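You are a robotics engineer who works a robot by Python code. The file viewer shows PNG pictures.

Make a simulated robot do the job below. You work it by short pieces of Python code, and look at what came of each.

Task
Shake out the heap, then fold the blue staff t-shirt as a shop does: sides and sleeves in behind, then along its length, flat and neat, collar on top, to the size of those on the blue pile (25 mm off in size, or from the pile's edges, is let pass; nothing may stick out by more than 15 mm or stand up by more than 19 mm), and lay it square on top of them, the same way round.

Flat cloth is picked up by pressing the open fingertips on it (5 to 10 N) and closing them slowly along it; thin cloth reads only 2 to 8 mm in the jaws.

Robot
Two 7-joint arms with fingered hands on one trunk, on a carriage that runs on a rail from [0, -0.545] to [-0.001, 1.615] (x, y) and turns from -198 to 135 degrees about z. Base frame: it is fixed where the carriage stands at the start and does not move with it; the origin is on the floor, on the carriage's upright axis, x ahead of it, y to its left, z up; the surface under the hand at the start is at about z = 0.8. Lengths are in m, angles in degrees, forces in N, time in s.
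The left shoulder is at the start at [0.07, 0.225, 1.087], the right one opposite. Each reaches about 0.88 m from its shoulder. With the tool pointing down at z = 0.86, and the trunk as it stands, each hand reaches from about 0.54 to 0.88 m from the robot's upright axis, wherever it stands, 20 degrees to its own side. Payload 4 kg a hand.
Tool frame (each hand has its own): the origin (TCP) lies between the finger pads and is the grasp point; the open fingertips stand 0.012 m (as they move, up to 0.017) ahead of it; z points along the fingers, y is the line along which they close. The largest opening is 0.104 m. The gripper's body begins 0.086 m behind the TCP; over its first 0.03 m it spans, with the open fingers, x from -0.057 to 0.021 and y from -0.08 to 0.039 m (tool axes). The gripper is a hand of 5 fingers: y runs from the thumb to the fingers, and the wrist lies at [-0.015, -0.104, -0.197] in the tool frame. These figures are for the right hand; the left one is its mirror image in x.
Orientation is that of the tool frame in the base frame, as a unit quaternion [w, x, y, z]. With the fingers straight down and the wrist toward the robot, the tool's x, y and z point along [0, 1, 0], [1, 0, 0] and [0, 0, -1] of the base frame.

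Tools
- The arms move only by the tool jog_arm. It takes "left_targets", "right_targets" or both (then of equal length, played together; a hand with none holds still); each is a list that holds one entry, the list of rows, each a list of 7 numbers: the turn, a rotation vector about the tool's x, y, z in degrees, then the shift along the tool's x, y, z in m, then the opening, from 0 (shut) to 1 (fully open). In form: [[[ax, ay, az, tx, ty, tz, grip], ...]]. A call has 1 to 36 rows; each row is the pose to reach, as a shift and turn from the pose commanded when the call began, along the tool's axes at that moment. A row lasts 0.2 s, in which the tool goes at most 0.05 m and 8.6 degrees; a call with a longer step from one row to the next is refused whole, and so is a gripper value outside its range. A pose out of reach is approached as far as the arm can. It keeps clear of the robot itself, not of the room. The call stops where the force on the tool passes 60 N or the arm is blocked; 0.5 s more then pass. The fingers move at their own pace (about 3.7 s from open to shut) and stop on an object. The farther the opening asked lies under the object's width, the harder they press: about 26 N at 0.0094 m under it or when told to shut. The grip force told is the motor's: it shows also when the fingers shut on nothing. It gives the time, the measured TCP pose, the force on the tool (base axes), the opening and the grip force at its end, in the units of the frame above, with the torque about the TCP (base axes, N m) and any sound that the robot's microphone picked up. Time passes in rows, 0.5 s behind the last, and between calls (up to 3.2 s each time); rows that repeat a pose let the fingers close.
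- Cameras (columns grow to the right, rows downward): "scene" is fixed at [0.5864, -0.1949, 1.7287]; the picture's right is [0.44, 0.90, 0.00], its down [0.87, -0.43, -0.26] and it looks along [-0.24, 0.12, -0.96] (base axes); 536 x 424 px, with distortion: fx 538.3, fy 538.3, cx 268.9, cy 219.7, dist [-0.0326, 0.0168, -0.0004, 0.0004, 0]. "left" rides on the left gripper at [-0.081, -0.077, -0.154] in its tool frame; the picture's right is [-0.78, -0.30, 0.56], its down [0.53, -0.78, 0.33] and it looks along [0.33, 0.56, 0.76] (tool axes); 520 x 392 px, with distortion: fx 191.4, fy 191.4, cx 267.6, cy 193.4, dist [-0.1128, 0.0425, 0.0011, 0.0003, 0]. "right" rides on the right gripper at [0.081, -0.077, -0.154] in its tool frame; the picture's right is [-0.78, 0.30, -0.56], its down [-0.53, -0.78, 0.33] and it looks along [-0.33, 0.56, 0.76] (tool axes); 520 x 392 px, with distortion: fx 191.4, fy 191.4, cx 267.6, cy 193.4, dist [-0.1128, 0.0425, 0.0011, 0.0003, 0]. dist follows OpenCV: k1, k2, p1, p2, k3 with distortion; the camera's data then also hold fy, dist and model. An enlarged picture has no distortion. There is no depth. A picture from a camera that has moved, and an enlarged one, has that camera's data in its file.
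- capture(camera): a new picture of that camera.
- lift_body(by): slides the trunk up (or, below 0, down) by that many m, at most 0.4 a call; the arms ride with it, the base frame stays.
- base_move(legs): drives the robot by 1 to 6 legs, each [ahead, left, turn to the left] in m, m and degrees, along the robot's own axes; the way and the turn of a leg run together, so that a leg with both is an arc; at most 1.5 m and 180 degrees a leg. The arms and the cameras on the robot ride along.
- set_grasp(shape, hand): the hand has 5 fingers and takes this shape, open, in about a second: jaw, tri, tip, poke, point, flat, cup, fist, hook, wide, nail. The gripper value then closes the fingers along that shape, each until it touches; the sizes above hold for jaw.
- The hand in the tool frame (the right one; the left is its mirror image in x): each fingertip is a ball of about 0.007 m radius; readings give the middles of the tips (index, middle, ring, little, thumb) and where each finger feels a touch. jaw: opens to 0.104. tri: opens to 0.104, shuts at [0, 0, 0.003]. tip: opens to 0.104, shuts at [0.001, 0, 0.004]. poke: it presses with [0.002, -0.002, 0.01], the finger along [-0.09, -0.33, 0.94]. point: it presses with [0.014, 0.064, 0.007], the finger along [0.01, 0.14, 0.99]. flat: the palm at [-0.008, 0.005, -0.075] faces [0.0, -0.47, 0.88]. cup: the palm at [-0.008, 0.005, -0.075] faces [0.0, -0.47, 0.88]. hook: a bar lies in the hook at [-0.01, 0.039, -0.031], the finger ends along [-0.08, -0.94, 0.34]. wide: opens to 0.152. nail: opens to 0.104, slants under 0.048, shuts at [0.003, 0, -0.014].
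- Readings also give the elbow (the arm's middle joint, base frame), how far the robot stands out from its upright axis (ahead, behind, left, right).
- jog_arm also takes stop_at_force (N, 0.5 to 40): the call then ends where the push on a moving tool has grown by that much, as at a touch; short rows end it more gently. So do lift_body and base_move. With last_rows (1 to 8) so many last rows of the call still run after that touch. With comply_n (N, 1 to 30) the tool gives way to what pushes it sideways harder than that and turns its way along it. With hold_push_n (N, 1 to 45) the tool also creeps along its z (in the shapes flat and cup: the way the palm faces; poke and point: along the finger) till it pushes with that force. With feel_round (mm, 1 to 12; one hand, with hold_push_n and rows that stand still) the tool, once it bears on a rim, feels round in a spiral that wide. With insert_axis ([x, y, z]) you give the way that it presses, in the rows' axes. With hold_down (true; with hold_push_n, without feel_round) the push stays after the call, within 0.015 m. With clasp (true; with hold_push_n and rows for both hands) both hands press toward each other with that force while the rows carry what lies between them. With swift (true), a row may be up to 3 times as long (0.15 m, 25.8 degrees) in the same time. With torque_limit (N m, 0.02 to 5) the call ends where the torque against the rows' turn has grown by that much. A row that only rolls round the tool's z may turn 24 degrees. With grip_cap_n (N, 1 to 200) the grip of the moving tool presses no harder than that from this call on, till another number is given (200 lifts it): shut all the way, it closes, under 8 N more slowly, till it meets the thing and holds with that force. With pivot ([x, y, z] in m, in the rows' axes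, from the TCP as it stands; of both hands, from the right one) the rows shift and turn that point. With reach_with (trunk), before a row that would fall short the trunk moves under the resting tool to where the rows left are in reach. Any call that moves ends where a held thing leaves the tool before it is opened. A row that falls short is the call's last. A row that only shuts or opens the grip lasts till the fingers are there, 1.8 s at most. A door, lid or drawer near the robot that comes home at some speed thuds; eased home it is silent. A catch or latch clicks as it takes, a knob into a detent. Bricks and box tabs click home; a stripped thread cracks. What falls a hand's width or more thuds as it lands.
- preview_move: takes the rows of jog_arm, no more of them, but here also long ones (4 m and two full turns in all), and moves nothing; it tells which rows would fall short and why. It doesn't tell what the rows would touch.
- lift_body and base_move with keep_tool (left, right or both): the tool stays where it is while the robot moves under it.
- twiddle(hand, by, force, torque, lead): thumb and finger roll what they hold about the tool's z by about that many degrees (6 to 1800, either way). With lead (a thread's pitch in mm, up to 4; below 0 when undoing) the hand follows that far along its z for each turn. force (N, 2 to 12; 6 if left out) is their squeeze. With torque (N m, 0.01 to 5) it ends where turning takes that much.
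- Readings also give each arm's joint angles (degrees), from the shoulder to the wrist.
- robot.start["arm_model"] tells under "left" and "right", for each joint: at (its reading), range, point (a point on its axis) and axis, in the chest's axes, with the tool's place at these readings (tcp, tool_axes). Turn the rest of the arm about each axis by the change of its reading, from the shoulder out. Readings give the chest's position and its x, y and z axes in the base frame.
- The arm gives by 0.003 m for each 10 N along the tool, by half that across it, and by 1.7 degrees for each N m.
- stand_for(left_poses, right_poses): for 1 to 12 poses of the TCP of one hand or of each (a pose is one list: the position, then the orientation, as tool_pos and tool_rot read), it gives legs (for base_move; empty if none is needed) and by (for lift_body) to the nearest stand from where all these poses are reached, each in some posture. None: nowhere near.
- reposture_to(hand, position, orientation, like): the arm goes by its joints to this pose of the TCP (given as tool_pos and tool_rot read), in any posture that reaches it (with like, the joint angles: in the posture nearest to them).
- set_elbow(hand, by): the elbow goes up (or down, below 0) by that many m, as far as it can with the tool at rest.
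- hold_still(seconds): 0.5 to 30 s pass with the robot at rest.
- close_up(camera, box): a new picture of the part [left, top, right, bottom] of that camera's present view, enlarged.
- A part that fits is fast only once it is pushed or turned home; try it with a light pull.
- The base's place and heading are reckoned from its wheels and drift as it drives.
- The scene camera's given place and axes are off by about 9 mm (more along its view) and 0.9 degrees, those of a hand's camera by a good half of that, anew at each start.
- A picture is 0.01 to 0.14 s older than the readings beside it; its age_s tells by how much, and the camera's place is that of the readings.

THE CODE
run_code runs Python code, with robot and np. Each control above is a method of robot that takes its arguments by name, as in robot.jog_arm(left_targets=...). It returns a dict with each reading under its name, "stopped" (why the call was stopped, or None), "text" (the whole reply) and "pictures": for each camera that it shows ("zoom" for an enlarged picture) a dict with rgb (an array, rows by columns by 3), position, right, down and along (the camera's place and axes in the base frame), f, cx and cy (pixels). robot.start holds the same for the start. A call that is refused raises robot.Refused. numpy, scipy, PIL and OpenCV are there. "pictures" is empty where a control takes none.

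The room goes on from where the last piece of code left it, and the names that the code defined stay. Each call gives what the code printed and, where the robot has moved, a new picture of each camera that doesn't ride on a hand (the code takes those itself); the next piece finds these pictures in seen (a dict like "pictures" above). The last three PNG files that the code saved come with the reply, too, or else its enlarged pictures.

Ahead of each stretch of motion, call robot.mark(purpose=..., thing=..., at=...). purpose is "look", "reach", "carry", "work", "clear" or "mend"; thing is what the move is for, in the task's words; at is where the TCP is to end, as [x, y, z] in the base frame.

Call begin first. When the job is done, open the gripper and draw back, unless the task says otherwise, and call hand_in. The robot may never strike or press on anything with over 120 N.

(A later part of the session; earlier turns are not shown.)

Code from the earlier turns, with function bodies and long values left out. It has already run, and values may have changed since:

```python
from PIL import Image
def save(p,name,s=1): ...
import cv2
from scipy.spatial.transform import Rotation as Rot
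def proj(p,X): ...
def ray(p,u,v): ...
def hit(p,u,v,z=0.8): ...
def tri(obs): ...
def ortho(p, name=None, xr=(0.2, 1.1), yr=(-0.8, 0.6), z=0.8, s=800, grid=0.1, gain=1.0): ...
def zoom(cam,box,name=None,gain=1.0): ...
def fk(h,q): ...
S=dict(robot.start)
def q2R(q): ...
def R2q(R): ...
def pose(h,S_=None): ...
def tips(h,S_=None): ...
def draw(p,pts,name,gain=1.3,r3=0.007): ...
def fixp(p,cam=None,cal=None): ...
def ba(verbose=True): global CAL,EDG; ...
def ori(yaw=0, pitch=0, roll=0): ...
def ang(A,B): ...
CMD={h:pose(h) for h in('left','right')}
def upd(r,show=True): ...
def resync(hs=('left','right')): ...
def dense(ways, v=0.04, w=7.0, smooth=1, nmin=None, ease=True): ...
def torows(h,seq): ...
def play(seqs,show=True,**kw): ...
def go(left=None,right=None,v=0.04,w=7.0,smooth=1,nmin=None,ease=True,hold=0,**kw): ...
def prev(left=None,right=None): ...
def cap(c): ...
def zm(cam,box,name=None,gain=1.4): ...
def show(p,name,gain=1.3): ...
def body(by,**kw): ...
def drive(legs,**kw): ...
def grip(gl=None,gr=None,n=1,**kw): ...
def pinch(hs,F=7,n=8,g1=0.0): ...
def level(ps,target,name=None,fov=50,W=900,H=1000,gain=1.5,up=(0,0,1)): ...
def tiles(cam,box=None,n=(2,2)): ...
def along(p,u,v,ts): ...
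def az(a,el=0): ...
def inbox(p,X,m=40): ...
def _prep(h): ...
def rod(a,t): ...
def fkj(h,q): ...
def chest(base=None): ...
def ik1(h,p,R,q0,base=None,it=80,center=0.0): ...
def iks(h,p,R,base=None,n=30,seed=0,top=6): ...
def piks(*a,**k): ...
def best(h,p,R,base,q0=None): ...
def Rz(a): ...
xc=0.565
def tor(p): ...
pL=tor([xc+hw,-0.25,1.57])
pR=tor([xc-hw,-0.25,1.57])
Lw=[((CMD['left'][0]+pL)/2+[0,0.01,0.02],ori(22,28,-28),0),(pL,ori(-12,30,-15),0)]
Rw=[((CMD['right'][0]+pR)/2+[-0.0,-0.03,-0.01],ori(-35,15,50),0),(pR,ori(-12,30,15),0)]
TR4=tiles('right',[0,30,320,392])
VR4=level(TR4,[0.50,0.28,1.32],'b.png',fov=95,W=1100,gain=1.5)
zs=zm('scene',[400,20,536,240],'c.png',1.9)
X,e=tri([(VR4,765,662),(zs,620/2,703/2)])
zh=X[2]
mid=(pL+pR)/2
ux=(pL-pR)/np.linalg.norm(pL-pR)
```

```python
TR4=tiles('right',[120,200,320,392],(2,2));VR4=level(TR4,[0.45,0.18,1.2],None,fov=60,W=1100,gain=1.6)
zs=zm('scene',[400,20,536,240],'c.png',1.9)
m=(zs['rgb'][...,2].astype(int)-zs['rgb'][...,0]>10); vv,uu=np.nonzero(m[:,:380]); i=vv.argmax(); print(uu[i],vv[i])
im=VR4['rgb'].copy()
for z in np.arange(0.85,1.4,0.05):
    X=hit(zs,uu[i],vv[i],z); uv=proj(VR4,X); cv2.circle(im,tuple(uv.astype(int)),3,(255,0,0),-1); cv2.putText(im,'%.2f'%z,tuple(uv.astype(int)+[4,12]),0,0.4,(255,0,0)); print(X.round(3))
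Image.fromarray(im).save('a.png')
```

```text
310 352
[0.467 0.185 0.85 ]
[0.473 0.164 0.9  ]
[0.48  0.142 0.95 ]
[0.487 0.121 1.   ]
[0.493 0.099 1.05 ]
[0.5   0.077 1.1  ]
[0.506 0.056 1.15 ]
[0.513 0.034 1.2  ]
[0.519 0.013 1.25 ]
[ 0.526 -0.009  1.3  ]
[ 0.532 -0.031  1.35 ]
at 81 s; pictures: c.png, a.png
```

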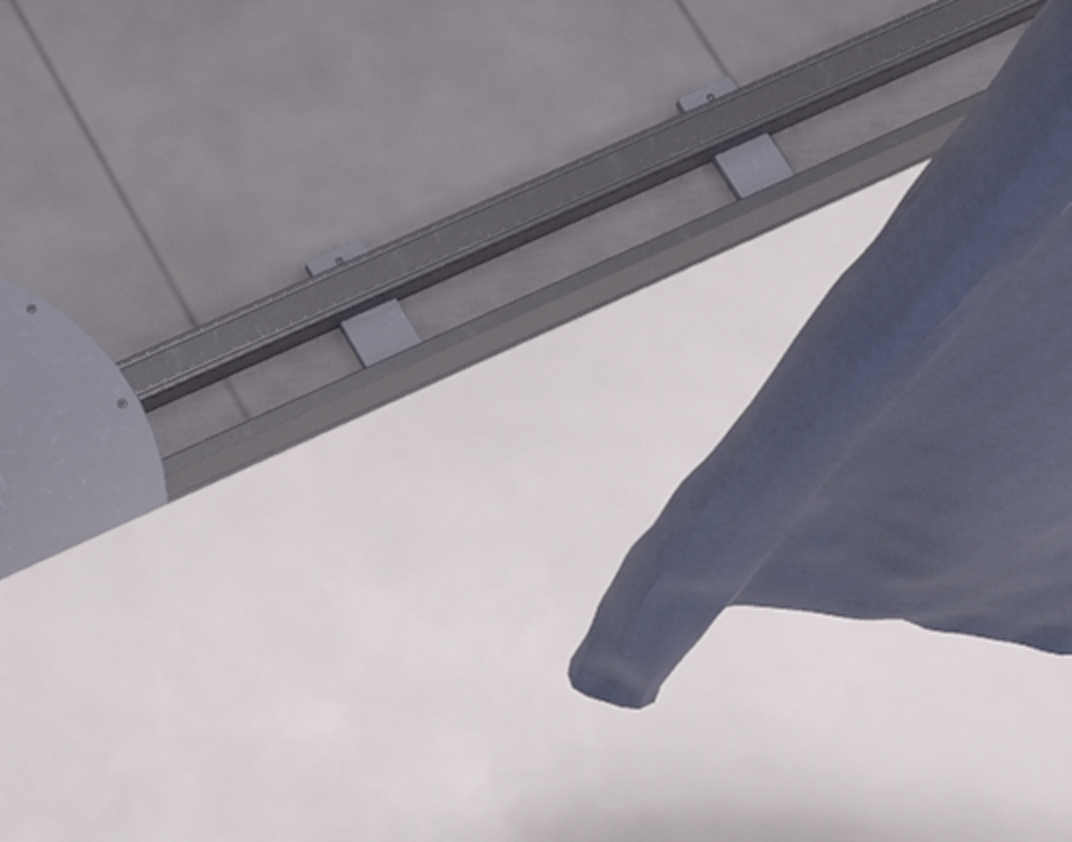

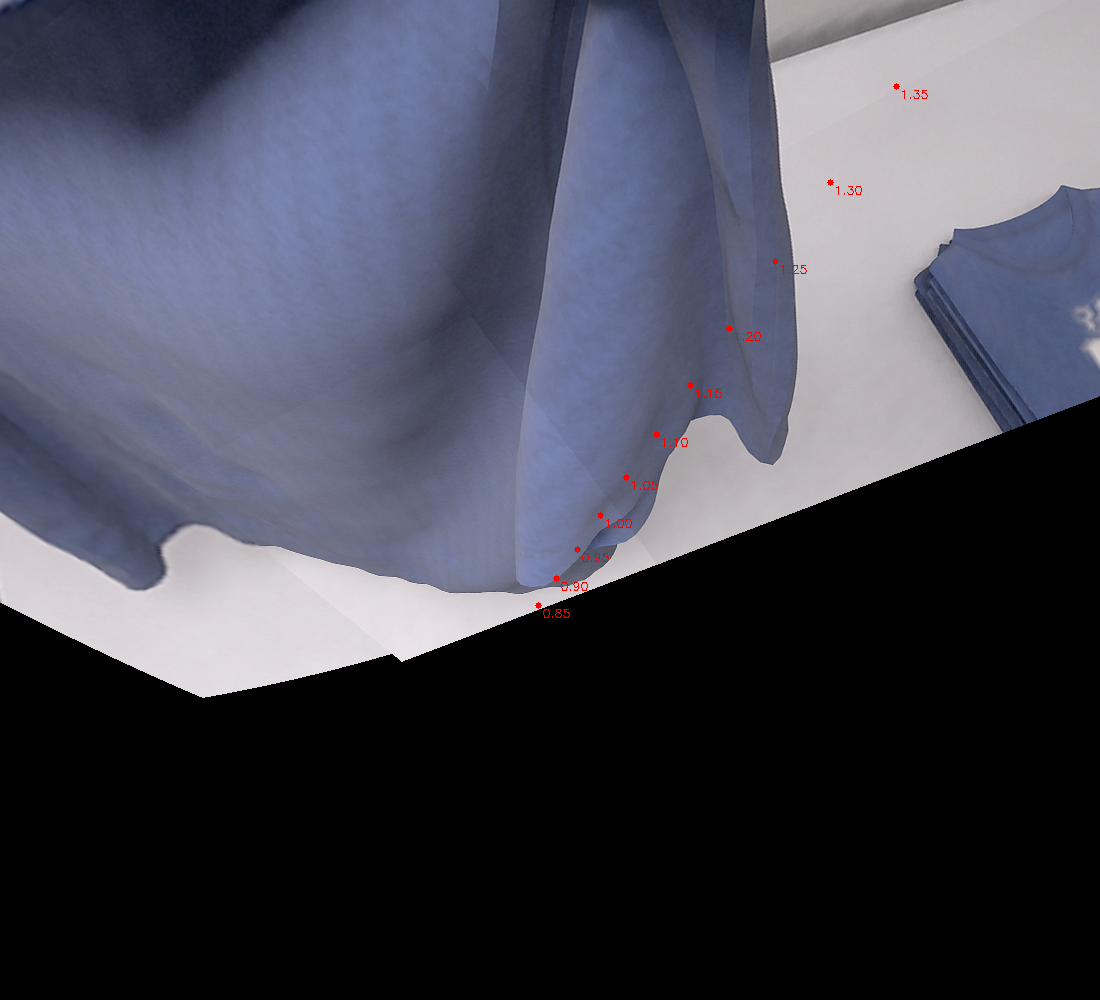

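```python
for th in(-65,-75,-85):
  for yl,yr in[(-78,-100),(-78,-110)]:
    print('heading',th,'yaw',yl,yr)
    for z,cz,pit,rl in[(1.50,1.40,25,20),(1.2,1.40,10,15),(1.1,1.25,10,15),(0.83,1.1,0,0)]:
        row=[]
        for dy in(-0.3,-0.35,-0.4,-0.45,-0.5,-0.55):
            a=best('left',[xc+0.178,dy,z],ori(yl,pit,0)@Rot.from_euler('y',-rl,degrees=True).as_matrix(),(0,th,cz))[0]; b=best('right',[xc-0.178,dy,z],ori(yr,pit,0)@Rot.from_euler('y',rl,degrees=True).as_matrix(),(0,th,cz))[0]
            row.append('%3d/%3d'%(a,b))
        print('  z',z,'cz',cz,' '.join(row))
print(ori(0,20,15).round(2),(ori(0,20,0)@Rot.from_euler('y',15,degrees=True).as_matrix()).round(2))
```

```text
heading -65 yaw -78 -100
  z 1.5 cz 1.4  29/ -1  31/  2  30/  5  -1/  8  -1/ 11  -1/ 12
  z 1.2 cz 1.4  53/ -1  51/  2  47/  7  33/ 11  -1/ 13  -1/ 14
  z 1.1 cz 1.25  48/ -1  46/  1  46/  6  33/ 10  -1/ 13  -1/ 15
  z 0.83 cz 1.1  61/ -1  58/ -1  53/  1  39/  4  -1/  5  -1/  3
heading -65 yaw -78 -110
  z 1.5 cz 1.4  29/ -1  31/ -1  30/ -1  -1/  2  -1/  4  -1/  5
  z 1.2 cz 1.4  53/ -1  51/ -1  47/  2  33/  6  -1/  8  -1/  9
  z 1.1 cz 1.25  48/ -1  46/ -1  46/  1  33/  5  -1/  8  -1/  9
  z 0.83 cz 1.1  61/ -1  58/ -1  53/ -1  39/  0  -1/  0  -1/ -1
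heading -75 yaw -78 -100
  z 1.5 cz 1.4  27/ -1  29/ -1  31/ -1  28/ -1  -1/ -1  -1/ -1
  z 1.2 cz 1.4  28/ -1  37/ -1  53/ -1  46/ -1  30/ -1  -1/ -1
  z 1.1 cz 1.25  35/ -1  44/ -1  50/ -1  46/ -1  31/ -1  -1/ -1
  z 0.83 cz 1.1  54/ -1  63/ -1  62/ -1  51/ -1  36/ -1  -1/ -1
heading -75 yaw -78 -110
  z 1.5 cz 1.4  27/ -1  29/ -1  31/ -1  28/ -1  -1/ -1  -1/ -1
  z 1.2 cz 1.4  28/ -1  37/ -1  53/ -1  46/ -1  30/ -1  -1/ -1
  z 1.1 cz 1.25  35/ -1  44/ -1  50/ -1  46/ -1  31/ -1  -1/ -1
  z 0.83 cz 1.1  54/ -1  63/ -1  62/ -1  51/ -1  36/ -1  -1/ -1
heading -85 yaw -78 -100
  z 1.5 cz 1.4  27/ -1  26/ -1  27/ -1  29/ -1  20/ -1  -1/ -1
  z 1.2 cz 1.4  37/ -1  32/ -1  27/ -1  36/ -1  41/ -1  22/ -1
  z 1.1 cz 1.25  38/ -1  38/ -1  36/ -1  45/ -1  41/ -1  22/ -1
  z 0.83 cz 1.1  40/ -1  47/ -1  52/ -1  58/ -1  47/ -1  29/ -1
heading -85 yaw -78 -110
  z 1.5 cz 1.4  27/ -1  26/ -1  27/ -1  29/ -1  20/ -1  -1/ -1
  z 1.2 cz 1.4  37/ -1  32/ -1  27/ -1  36/ -1  41/ -1  22/ -1
  z 1.1 cz 1.25  38/ -1  38/ -1  36/ -1  45/ -1  41/ -1  22/ -1
  z 0.83 cz 1.1  40/ -1  47/ -1  52/ -1  58/ -1  47/ -1  29/ -1
[[-0.09  0.94  0.33]
 [ 0.97  0.    0.26]
 [ 0.24  0.34 -0.91]] [[-0.09  0.94  0.33]
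 [ 0.97  0.    0.26]
 [ 0.24  0.34 -0.91]]
at 81 s; pictures: none, as the robot has not moved
```

```python
for th in(-55,-62):
  for yl,yr,rl in[(-75,-92,30),(-75,-92,45),(-75,-100,45)]:
    print('heading',th,'yaw',yl,yr,'roll',rl)
    for z,cz,pit in[(1.48,1.44,15),(1.48,1.44,0),(1.25,1.44,0),(1.05,1.25,0),(0.85,1.1,0)]:
        row=[]
        for dy in(-0.25,-0.3,-0.35,-0.4,-0.45):
            a=best('left',[xc+0.178,dy,z],ori(yl,pit,-10),(0,th,cz))[0]; b=best('right',[xc-0.178,dy,z],ori(yr,pit,rl),(0,th,cz))[0]
            row.append('%3d/%3d'%(a,b))
        print('  z',z,'cz',cz,'pit',pit,' '.join(row))
```

```text
heading -55 yaw -75 -92 roll 30
  z 1.48 cz 1.44 pit 15  34/ 11  36/ 17  37/ 18  30/ 18  -1/ 19
  z 1.48 cz 1.44 pit 0  22/ 17  23/ 22   4/ 23  -1/ 23  -1/ 24
  z 1.25 cz 1.44 pit 0  44/  3  44/  5  44/  8  28/ 12  -1/ 17
  z 1.05 cz 1.25 pit 0  45/  1  45/  4  45/  8  28/ 12  -1/ 17
  z 0.85 cz 1.1 pit 0  50/ -1  49/  2  43/  7  26/ 13  -1/ 19
heading -55 yaw -75 -92 roll 45
  z 1.48 cz 1.44 pit 15  34/ 11  36/ 11  37/ 11  30/ 13  -1/ 16
  z 1.48 cz 1.44 pit 0  22/  9  23/ 16   4/ 18  -1/ 19  -1/ 22
  z 1.25 cz 1.44 pit 0  44/  2  44/  5  44/ 10  28/ 16  -1/ 22
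  z 1.05 cz 1.25 pit 0  45/  4  45/  7  45/ 12  28/ 17  -1/ 24
  z 0.85 cz 1.1 pit 0  50/ 11  49/ 17  43/ 20  26/ 24  -1/ 30
heading -55 yaw -75 -100 roll 45
  z 1.48 cz 1.44 pit 15  34/  5  36/ 10  37/  9  30/  9  -1/ 10
  z 1.48 cz 1.44 pit 0  22/  2  23/  8   4/ 15  -1/ 15  -1/ 17
  z 1.25 cz 1.44 pit 0  44/  1  44/  2  44/  5  28/ 10  -1/ 15
  z 1.05 cz 1.25 pit 0  45/  4  45/  4  45/  7  28/ 11  -1/ 17
  z 0.85 cz 1.1 pit 0  50/  6  49/ 11  43/ 16  26/ 19  -1/ 24
heading -62 yaw -75 -92 roll 30
  z 1.48 cz 1.44 pit 15  33/  6  35/ 11  36/ 16  38/ 20  26/ 21
  z 1.48 cz 1.44 pit 0  20/ 11  22/ 15  24/ 20  -1/ 23  -1/ 26
  z 1.25 cz 1.44 pit 0  47/  5  46/  8  45/ 12  42/ 16  22/ 21
  z 1.05 cz 1.25 pit 0  49/  4  47/  7  46/ 11  42/ 16  22/ 21
  z 0.85 cz 1.1 pit 0  55/  1  52/  6  51/ 11  41/ 17  18/ 23
heading -62 yaw -75 -92 roll 45
  z 1.48 cz 1.44 pit 15  33/ 10  35/ 13  36/ 14  38/ 16  26/ 20
  z 1.48 cz 1.44 pit 0  20/ 13  22/ 19  24/ 20  -1/ 22  -1/ 25
  z 1.25 cz 1.44 pit 0  47/  4  46/  9  45/ 14  42/ 20  22/ 26
  z 1.05 cz 1.25 pit 0  49/  6  47/ 10  46/ 15  42/ 21  22/ 27
  z 0.85 cz 1.1 pit 0  55/  8  52/ 14  51/ 19  41/ 23  18/ 26
heading -62 yaw -75 -100 roll 45
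  z 1.48 cz 1.44 pit 15  33/  5  35/ 11  36/ 11  38/ 11  26/ 14
  z 1.48 cz 1.44 pit 0  20/  6  22/ 12  24/ 17  -1/ 18  -1/ 20
  z 1.25 cz 1.44 pit 0  47/  1  46/  4  45/  8  42/ 13  22/ 19
  z 1.05 cz 1.25 pit 0  49/  2  47/  6  46/ 10  42/ 15  22/ 20
  z 0.85 cz 1.1 pit 0  55/  3  52/  8  51/ 13  41/ 18  18/ 22
at 81 s; pictures: none, as the robot has not moved
```

```python
TH=-60; hw=0.177
pL=tor([xc+hw,-0.34,1.53]); pR=tor([xc-hw,-0.34,1.53]); n=tor([0,-1,0])
RL=ori(-75-TH,15,-15); RR=ori(-97-TH,12,38)
Lw=[(pL,RL,0)];Rw=[(pR,RR,0)]
A=np.array([0,0,0.045])-0.06*n; B=np.array([0,0,-0.025])+0.02*n
prev(left=Lw+[(pL+A,RL,0),(pL+B,RL,0)],right=Rw+[(pR+A,RR,0),(pR+B,RR,0)])
```

```text
every row is in reach
left fingertips at the last pose, as now bent (base frame): [[0.686, 0.453, 1.503], [0.689, 0.471, 1.499], [0.691, 0.487, 1.498], [0.696, 0.505, 1.506], [0.677, 0.463, 1.5]]
right fingertips at the last pose, as now bent (base frame): [[0.515, 0.159, 1.505], [0.508, 0.151, 1.497], [0.495, 0.136, 1.487], [0.485, 0.121, 1.489], [0.504, 0.162, 1.501]]
at 81 s; pictures: scene
```

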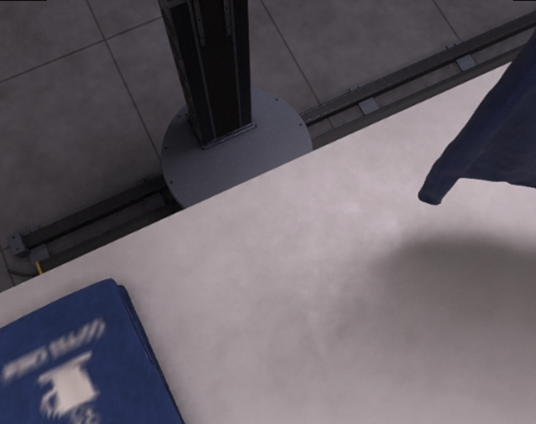

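```python
robot.mark(purpose='work',thing='blue staff t-shirt (shake it out)',at=list(pR))
d=dense({'left':Lw,'right':Rw},0.03,6)
for off in [A,A,B,B,A,A,B,B,0*A,0*A]:
    d['left'].append((pL+off,RL,0)); d['right'].append((pR+off,RR,0))
r=play(d,swift=True)
print(S['left_fingertips'],S['right_fingertips'])
show(cap('left'),'a.png');show(cap('right'),'b.png')
```

```text
off left [ 0.0111 -0.0037 -0.0045] 0.8
  off right [ 0.0114 -0.0037 -0.0048] 0.6
t 84.9 stopped None base [-0.0001, -0.0034, -0.0] chest z 1.4074
  left [0.6765, 0.4689, 1.5255] F [1.2, 0.6, -0.6] gap 0.0 gf 25.7 q [116.4, 47.4, -76.5, 31.2, 107.8, -82.7, -22.7]
  right [0.4998, 0.1623, 1.5252] F [0.4, 0.1, -0.5] gap 0.0 gf 26.4 q [138.0, -4.1, -91.9, 89.8, 77.6, -91.5, 139.3]
[[-0.0074, 0.0046, 0.0051], [0.0103, 0.0017, 0.004], [0.0276, -0.0004, 0.0], [0.0425, 0.0021, -0.012], [-0.0006, -0.0068, 0.0036]] [[0.0062, 0.0056, 0.0051], [-0.0065, 0.0025, 0.0043], [-0.0278, -0.0002, 0.0006], [-0.0415, 0.0014, -0.0117], [0.0005, -0.0053, 0.0036]]
at 86 s; pictures: scene, a.png, b.png
```

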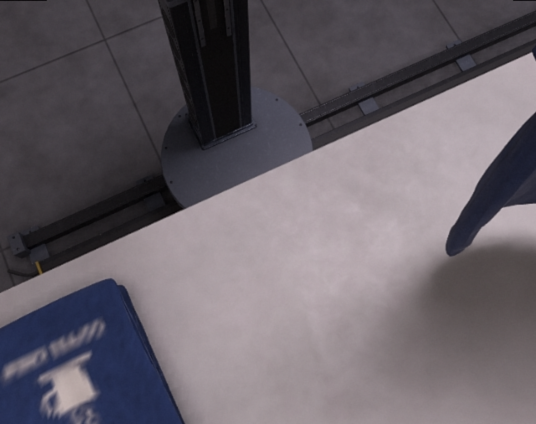

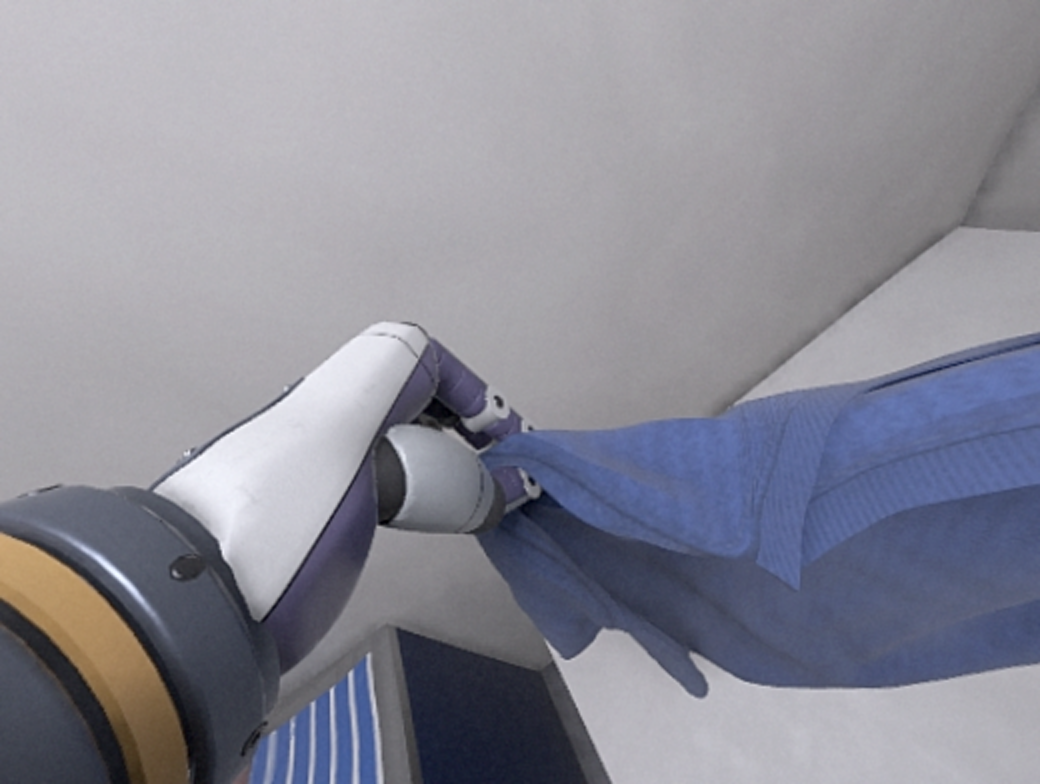

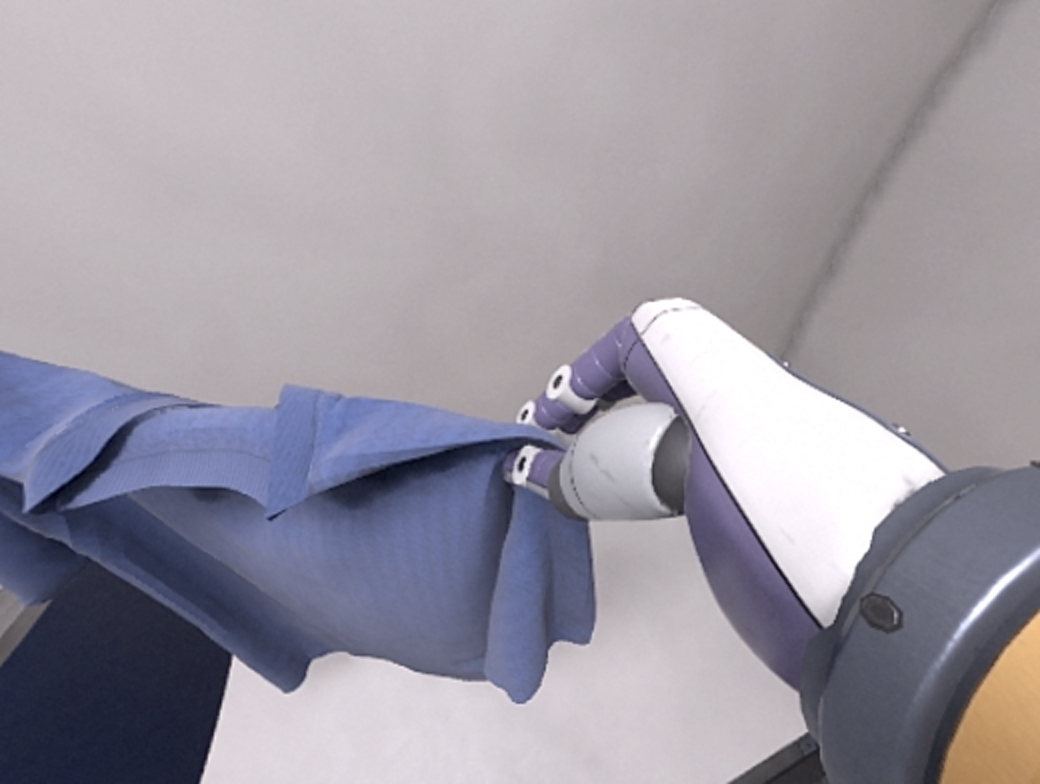

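```python
CMD['left']=(pL,RL);CMD['right']=(pR,RR)
pl=cap('left');pr=cap('right');ps=cap('scene')
print(pl['raw']['position']-RL@np.array([-0.081,-0.077,-0.154]),pL)
ortho(pl,'a.png',xr=(0.3,0.9),yr=(-0.05,0.75),z=0.89,s=1200,gain=1.4);ortho(pr,'b.png',xr=(0.3,0.9),yr=(-0.05,0.75),z=0.89,s=1200,gain=1.4);_=ortho(ps,'c.png',xr=(0.3,0.9),yr=(-0.05,0.75),z=0.89,s=1200,gain=1.4)
```

```text
[0.66580516 0.47115515 1.53069511] [0.66544864 0.47259085 1.53      ]
at 89 s; pictures: a.png, b.png, c.png
```

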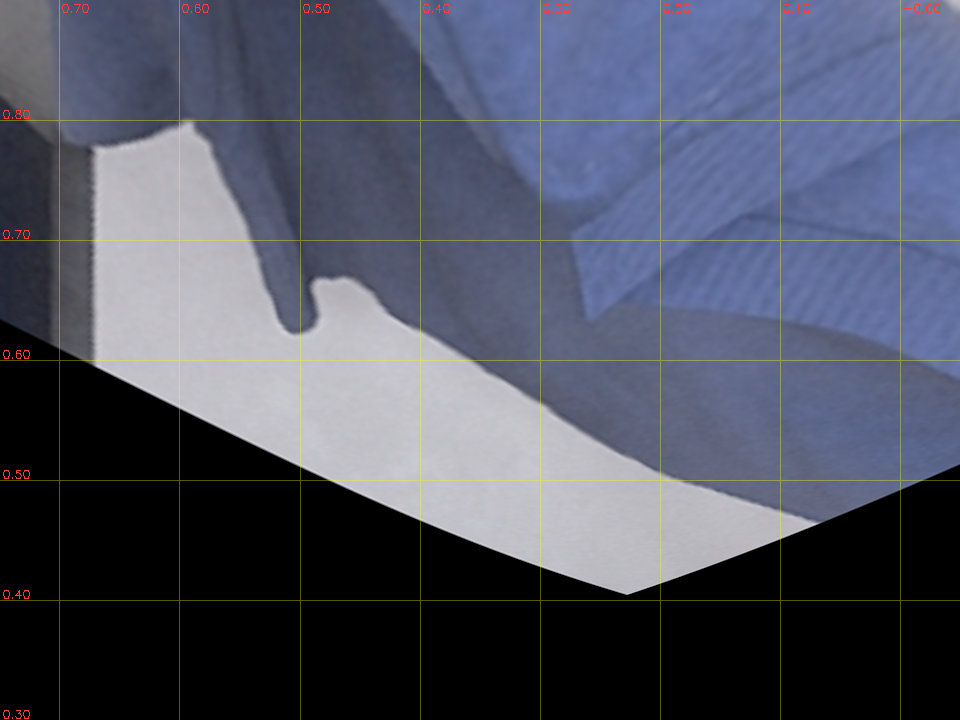

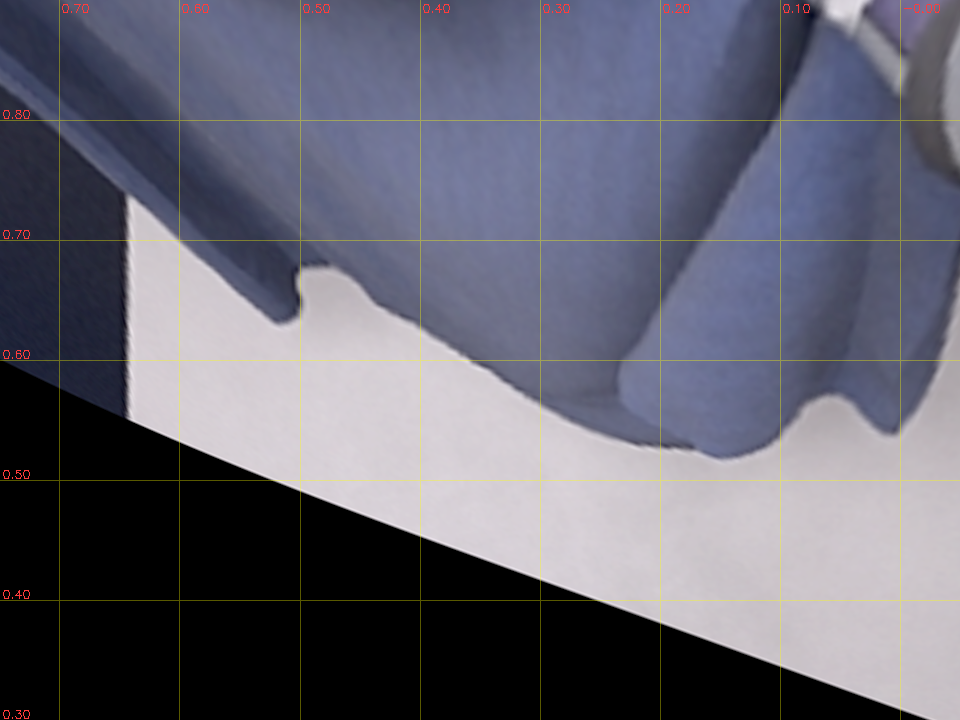

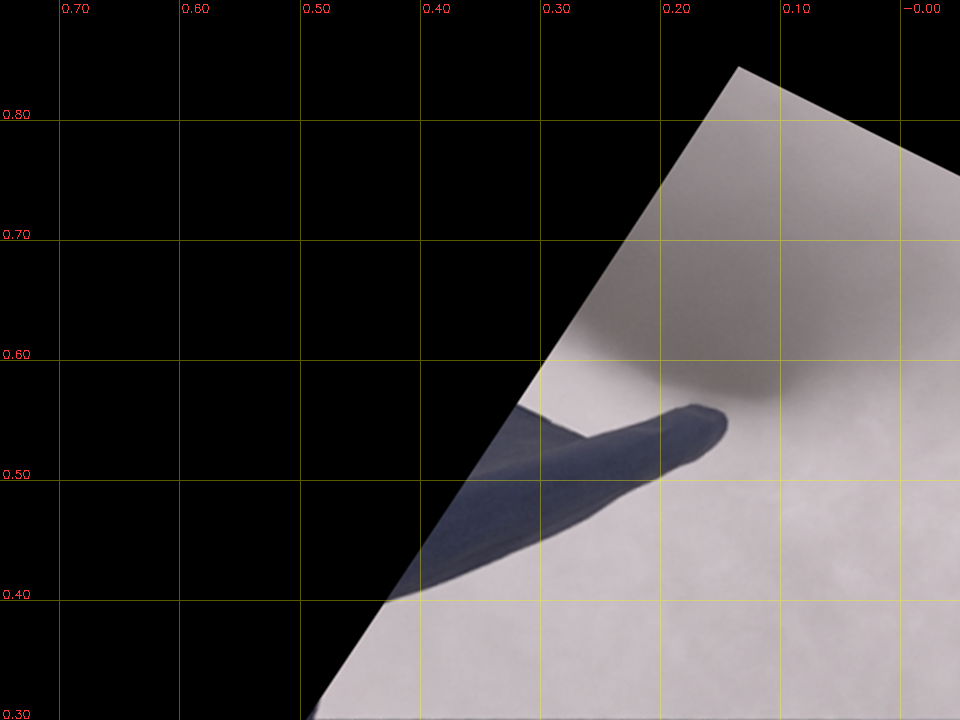

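```python
robot.mark(purpose='carry',thing='blue staff t-shirt (to lay it face down)',at=[xc-hw,0.61,1.53])
r=drive([[-0.497,0.861,-60]]); print(r['text'][:600])
```

```text
t 95.0 stopped None base [0.0015, 0.9544, -57.6] chest z 1.4075
  left [0.7555, 0.6464, 1.5303] F [0.3, 0.2, -0.3] gap 0.0 gf 25.9 q [116.4, 47.5, -76.5, 31.4, 107.7, -82.6, -22.6]
  right [0.402, 0.6315, 1.5292] F [0.2, 0.1, -0.4] gap 0.0 gf 26.3 q [138.1, -4.2, -91.8, 89.8, 77.6, -91.5, 139.4]
clock: 95.0
left_tool_pos: [0.7555, 0.6464, 1.5303]
left_tool_rot: [0.146, 0.974, 0.133, -0.107]
left_force: [0.3, 0.2, -0.3]
left_torque: [0.03, 0.05, -0.04]
left_finger_gap: 0.0
left_grasp_force: 25.9
left_shape: jaw
left_fingertips: [[-0.0074, 0.0046, 0.0051], [0.0103, 0.0017, 0.004], [0.0276, -0.0004, 0.0], [0.0425, 0.0021, -0.012], [-0.0006, -0.0068, 0.0036]]
left_joint angles: [116.4, 47.5, -76.5, 31.4, 107.7, -82.6, -22.6]
left_elbow: [0.544, 0.96, 1.52]
right_tool_pos: [0.402, 0.6315, 1.5292]
right_tool_rot: [0.113, 0.941, -0.004, 0.32]
right_force: [0.2, 0.1, -0.4]
right_torque: [0.02
at 95 s; pictures: scene
```

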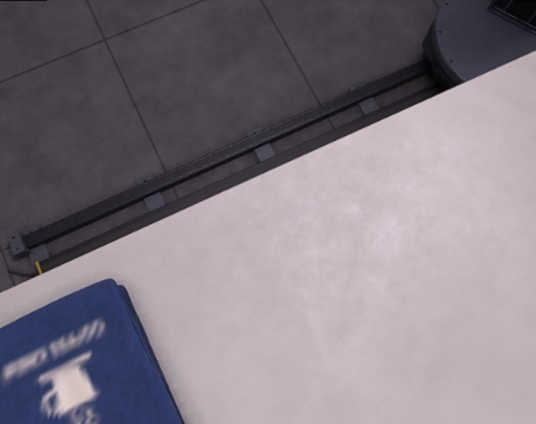

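```python
pl=cap('left');pr=cap('right')
ortho(pl,'a.png',xr=(0.15,1.15),yr=(-0.7,0.9),z=0.80,s=700,gain=1.2);_=ortho(pr,'b.png',xr=(0.15,1.15),yr=(-0.7,0.9),z=0.80,s=700,gain=1.2)
```

```text
at 98 s; pictures: a.png, b.png
```

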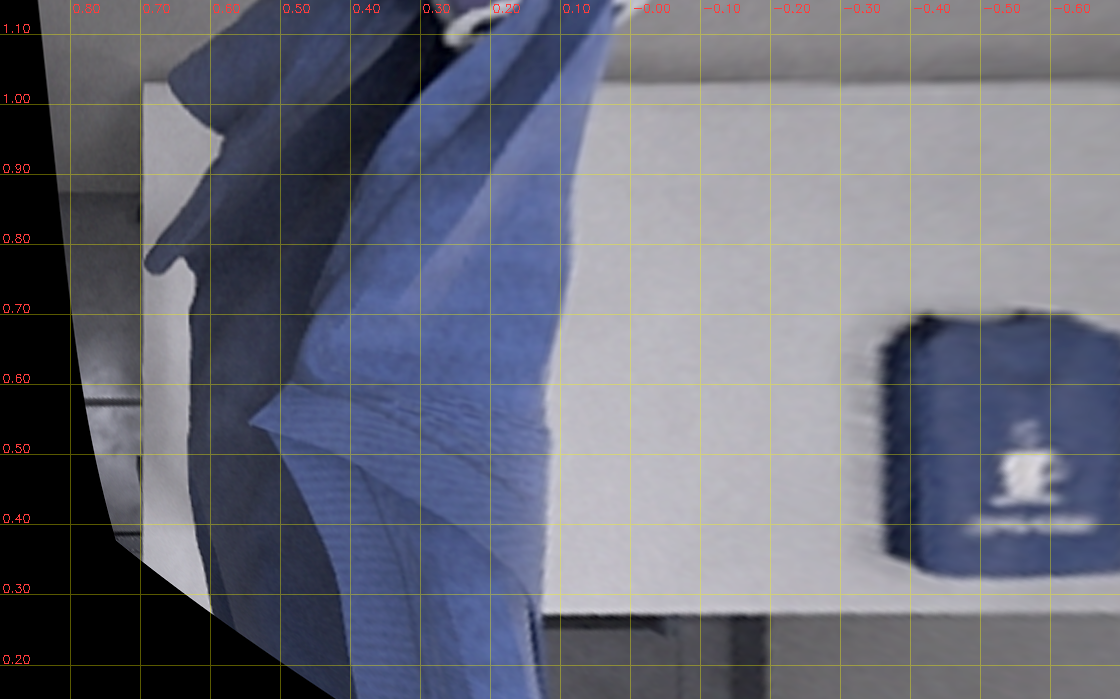

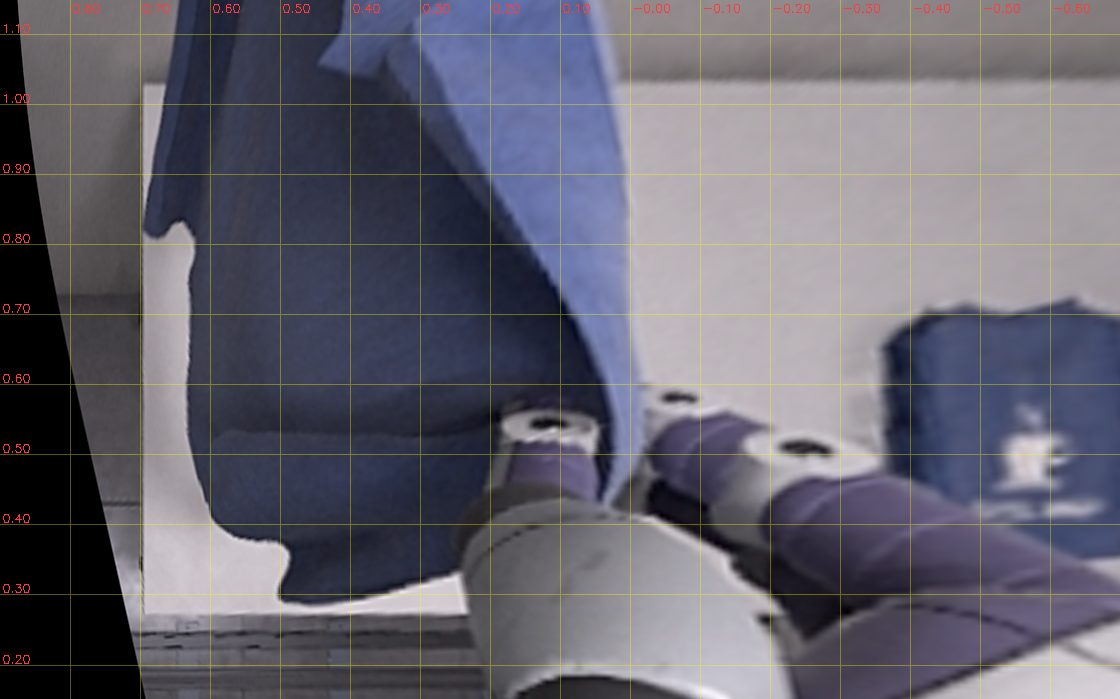

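```python
xc=0.56
def W(y,z,pl_=5,pr_=5,yl=-75,yr=-95,rl=-12,rr=38): return ([xc+hw,y,z],ori(yl,pl_,rl),0),([xc-hw,y,z],ori(yr,pr_,rr),0)
w1=W(0.625,1.45,12,10);w2=W(0.54,1.33,8,5)
prev(left=[w1[0],w2[0]],right=[w1[1],w2[1]])
```

```text
every row is in reach
left fingertips at the last pose, as now bent (base frame): [[0.731, 0.532, 1.327], [0.747, 0.539, 1.324], [0.763, 0.546, 1.324], [0.781, 0.549, 1.333], [0.735, 0.546, 1.326]]
right fingertips at the last pose, as now bent (base frame): [[0.39, 0.533, 1.33], [0.38, 0.537, 1.322], [0.361, 0.54, 1.313], [0.342, 0.54, 1.314], [0.387, 0.545, 1.327]]
at 98 s; pictures: scene
```

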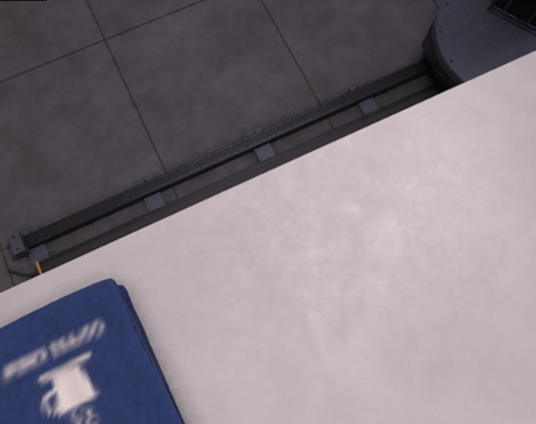

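```python
def rail(dy):
    th=np.radians(S['robot x, y, heading'][2]); return drive([[dy*np.sin(th),dy*np.cos(th),0]])
robot.mark(purpose='work',thing='blue staff t-shirt (lay it flat, face down)',at=[xc-hw,-0.17,0.83])
w1=W(0.635,1.455,12,10);w2=W(0.54,1.36,8,5)
r=go(left=[w1[0],w2[0]],right=[w1[1],w2[1]],v=0.03)
r=rail(-0.16)
def both(z=0.805,xr=(0.15,1.1),yr=(-0.45,0.75),s=900,gain=1.4):
    global pl,pr
    pl=cap('left');pr=cap('right')
    ortho(pl,'a.png',xr=xr,yr=yr,z=z,s=s,gain=gain);ortho(pr,'b.png',xr=xr,yr=yr,z=z,s=s,gain=gain)
both()
```

```text
t 100.1 stopped None base [0.0015, 0.9544, -57.6] chest z 1.4071
  left [0.7371, 0.5394, 1.3598] F [0.1, 0.2, -0.3] gap 0.0 gf 25.9 q [99.0, 41.9, -79.3, 36.0, 108.3, -68.0, -22.5]
  right [0.3828, 0.5391, 1.3599] F [-0.1, 0.4, -0.3] gap 0.0 gf 25.6 q [119.2, 6.8, -102.9, 104.7, 60.9, -82.8, 151.5]
t 102.2 stopped None base [-0.0008, 0.7911, -57.4] chest z 1.4071
  left [0.7388, 0.3788, 1.3596] F [-0.3, 0.2, -0.2] gap 0.0 gf 26.1 q [99.1, 41.9, -79.3, 36.1, 108.3, -68.0, -22.4]
  right [0.3846, 0.3769, 1.3592] F [-0.2, 0.0, 0.1] gap 0.0 gf 25.8 q [119.2, 6.8, -102.8, 104.6, 61.0, -82.7, 151.4]
at 103 s; pictures: scene, a.png, b.png
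```

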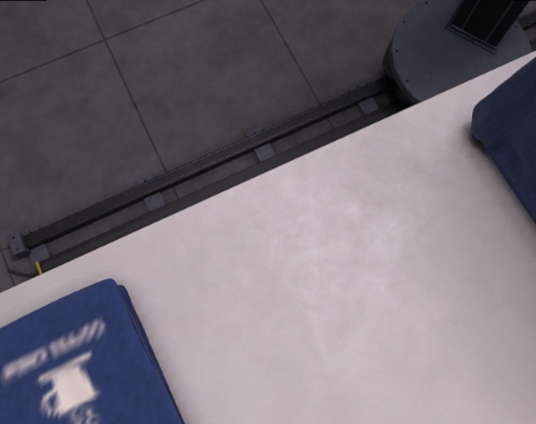

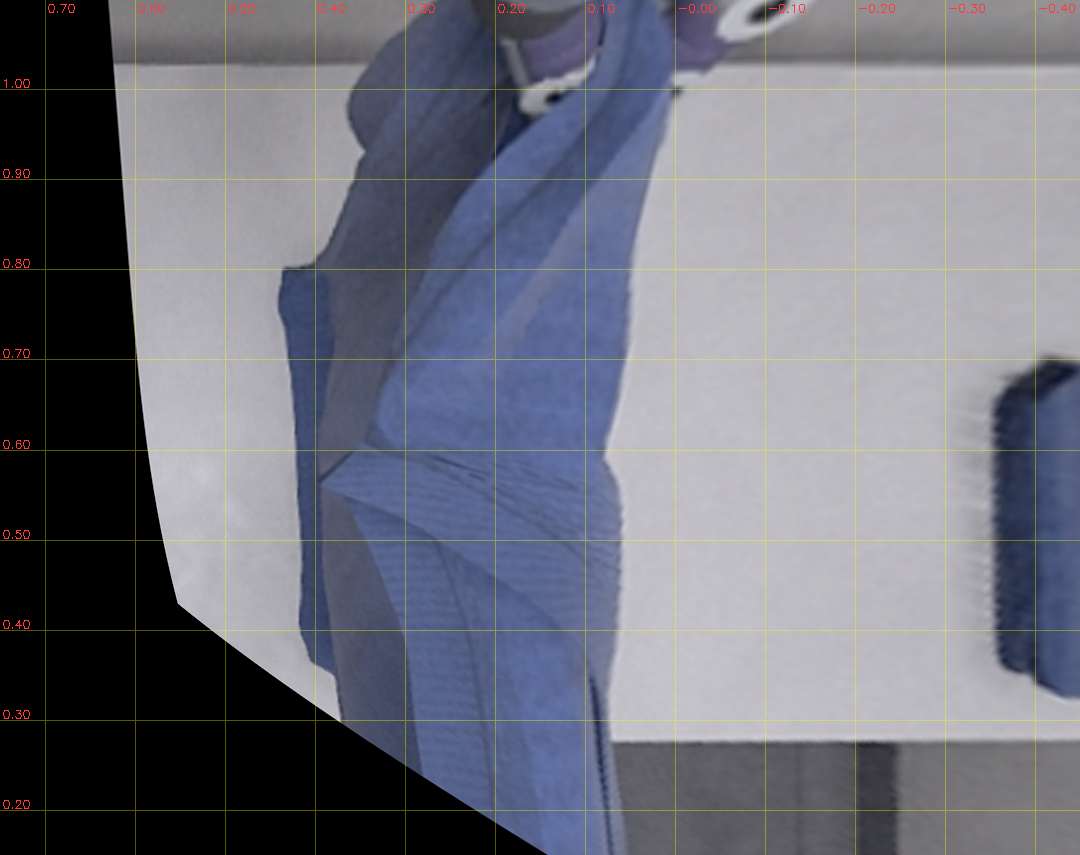

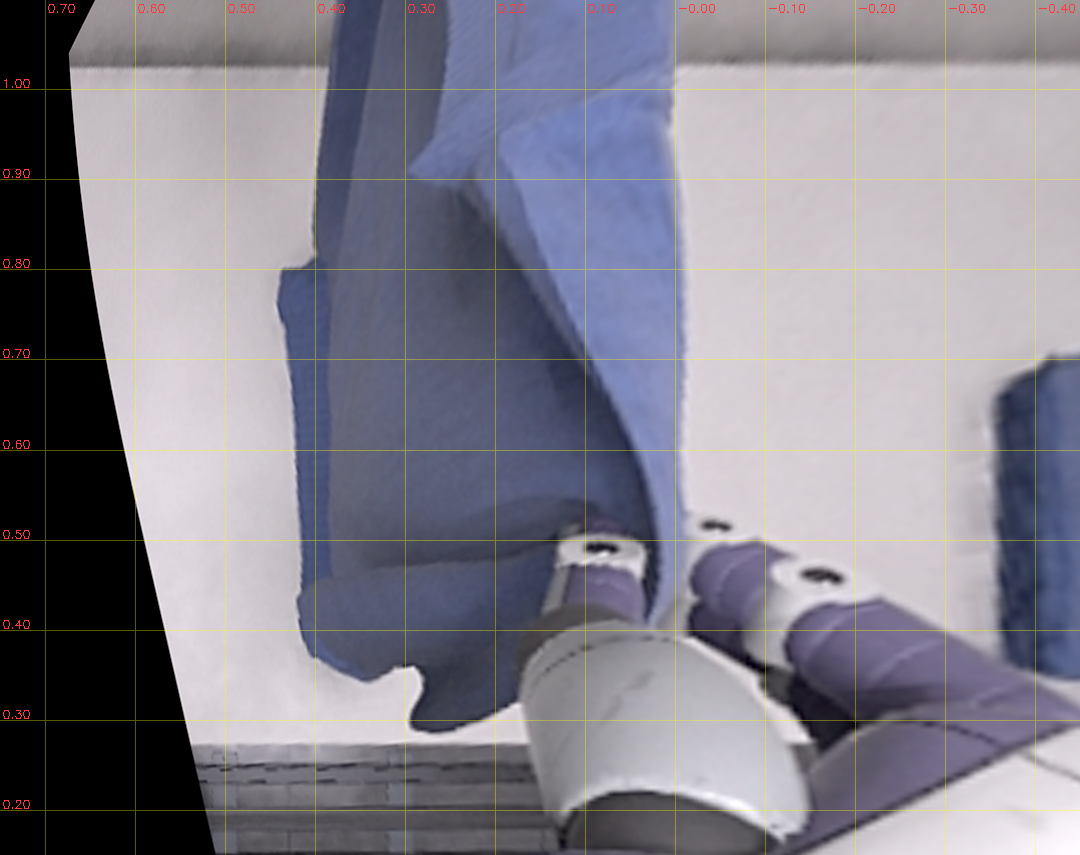

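```python
zs=zm('scene',[440,50,536,230],'c.png',1.9)
zq=zm('left',inbox(pl,[0.38,0.40,0.81],40)); _=level([pl,zq],[0.38,0.40,0.81],'a.png',fov=20,gain=1.6)
zq=zm('left',inbox(pl,[0.78,0.42,0.81],40)); _=level([pl,zq],[0.78,0.42,0.81],'b.png',fov=20,gain=1.6)
```

```text
at 107 s; pictures: c.png, a.png, b.png
```

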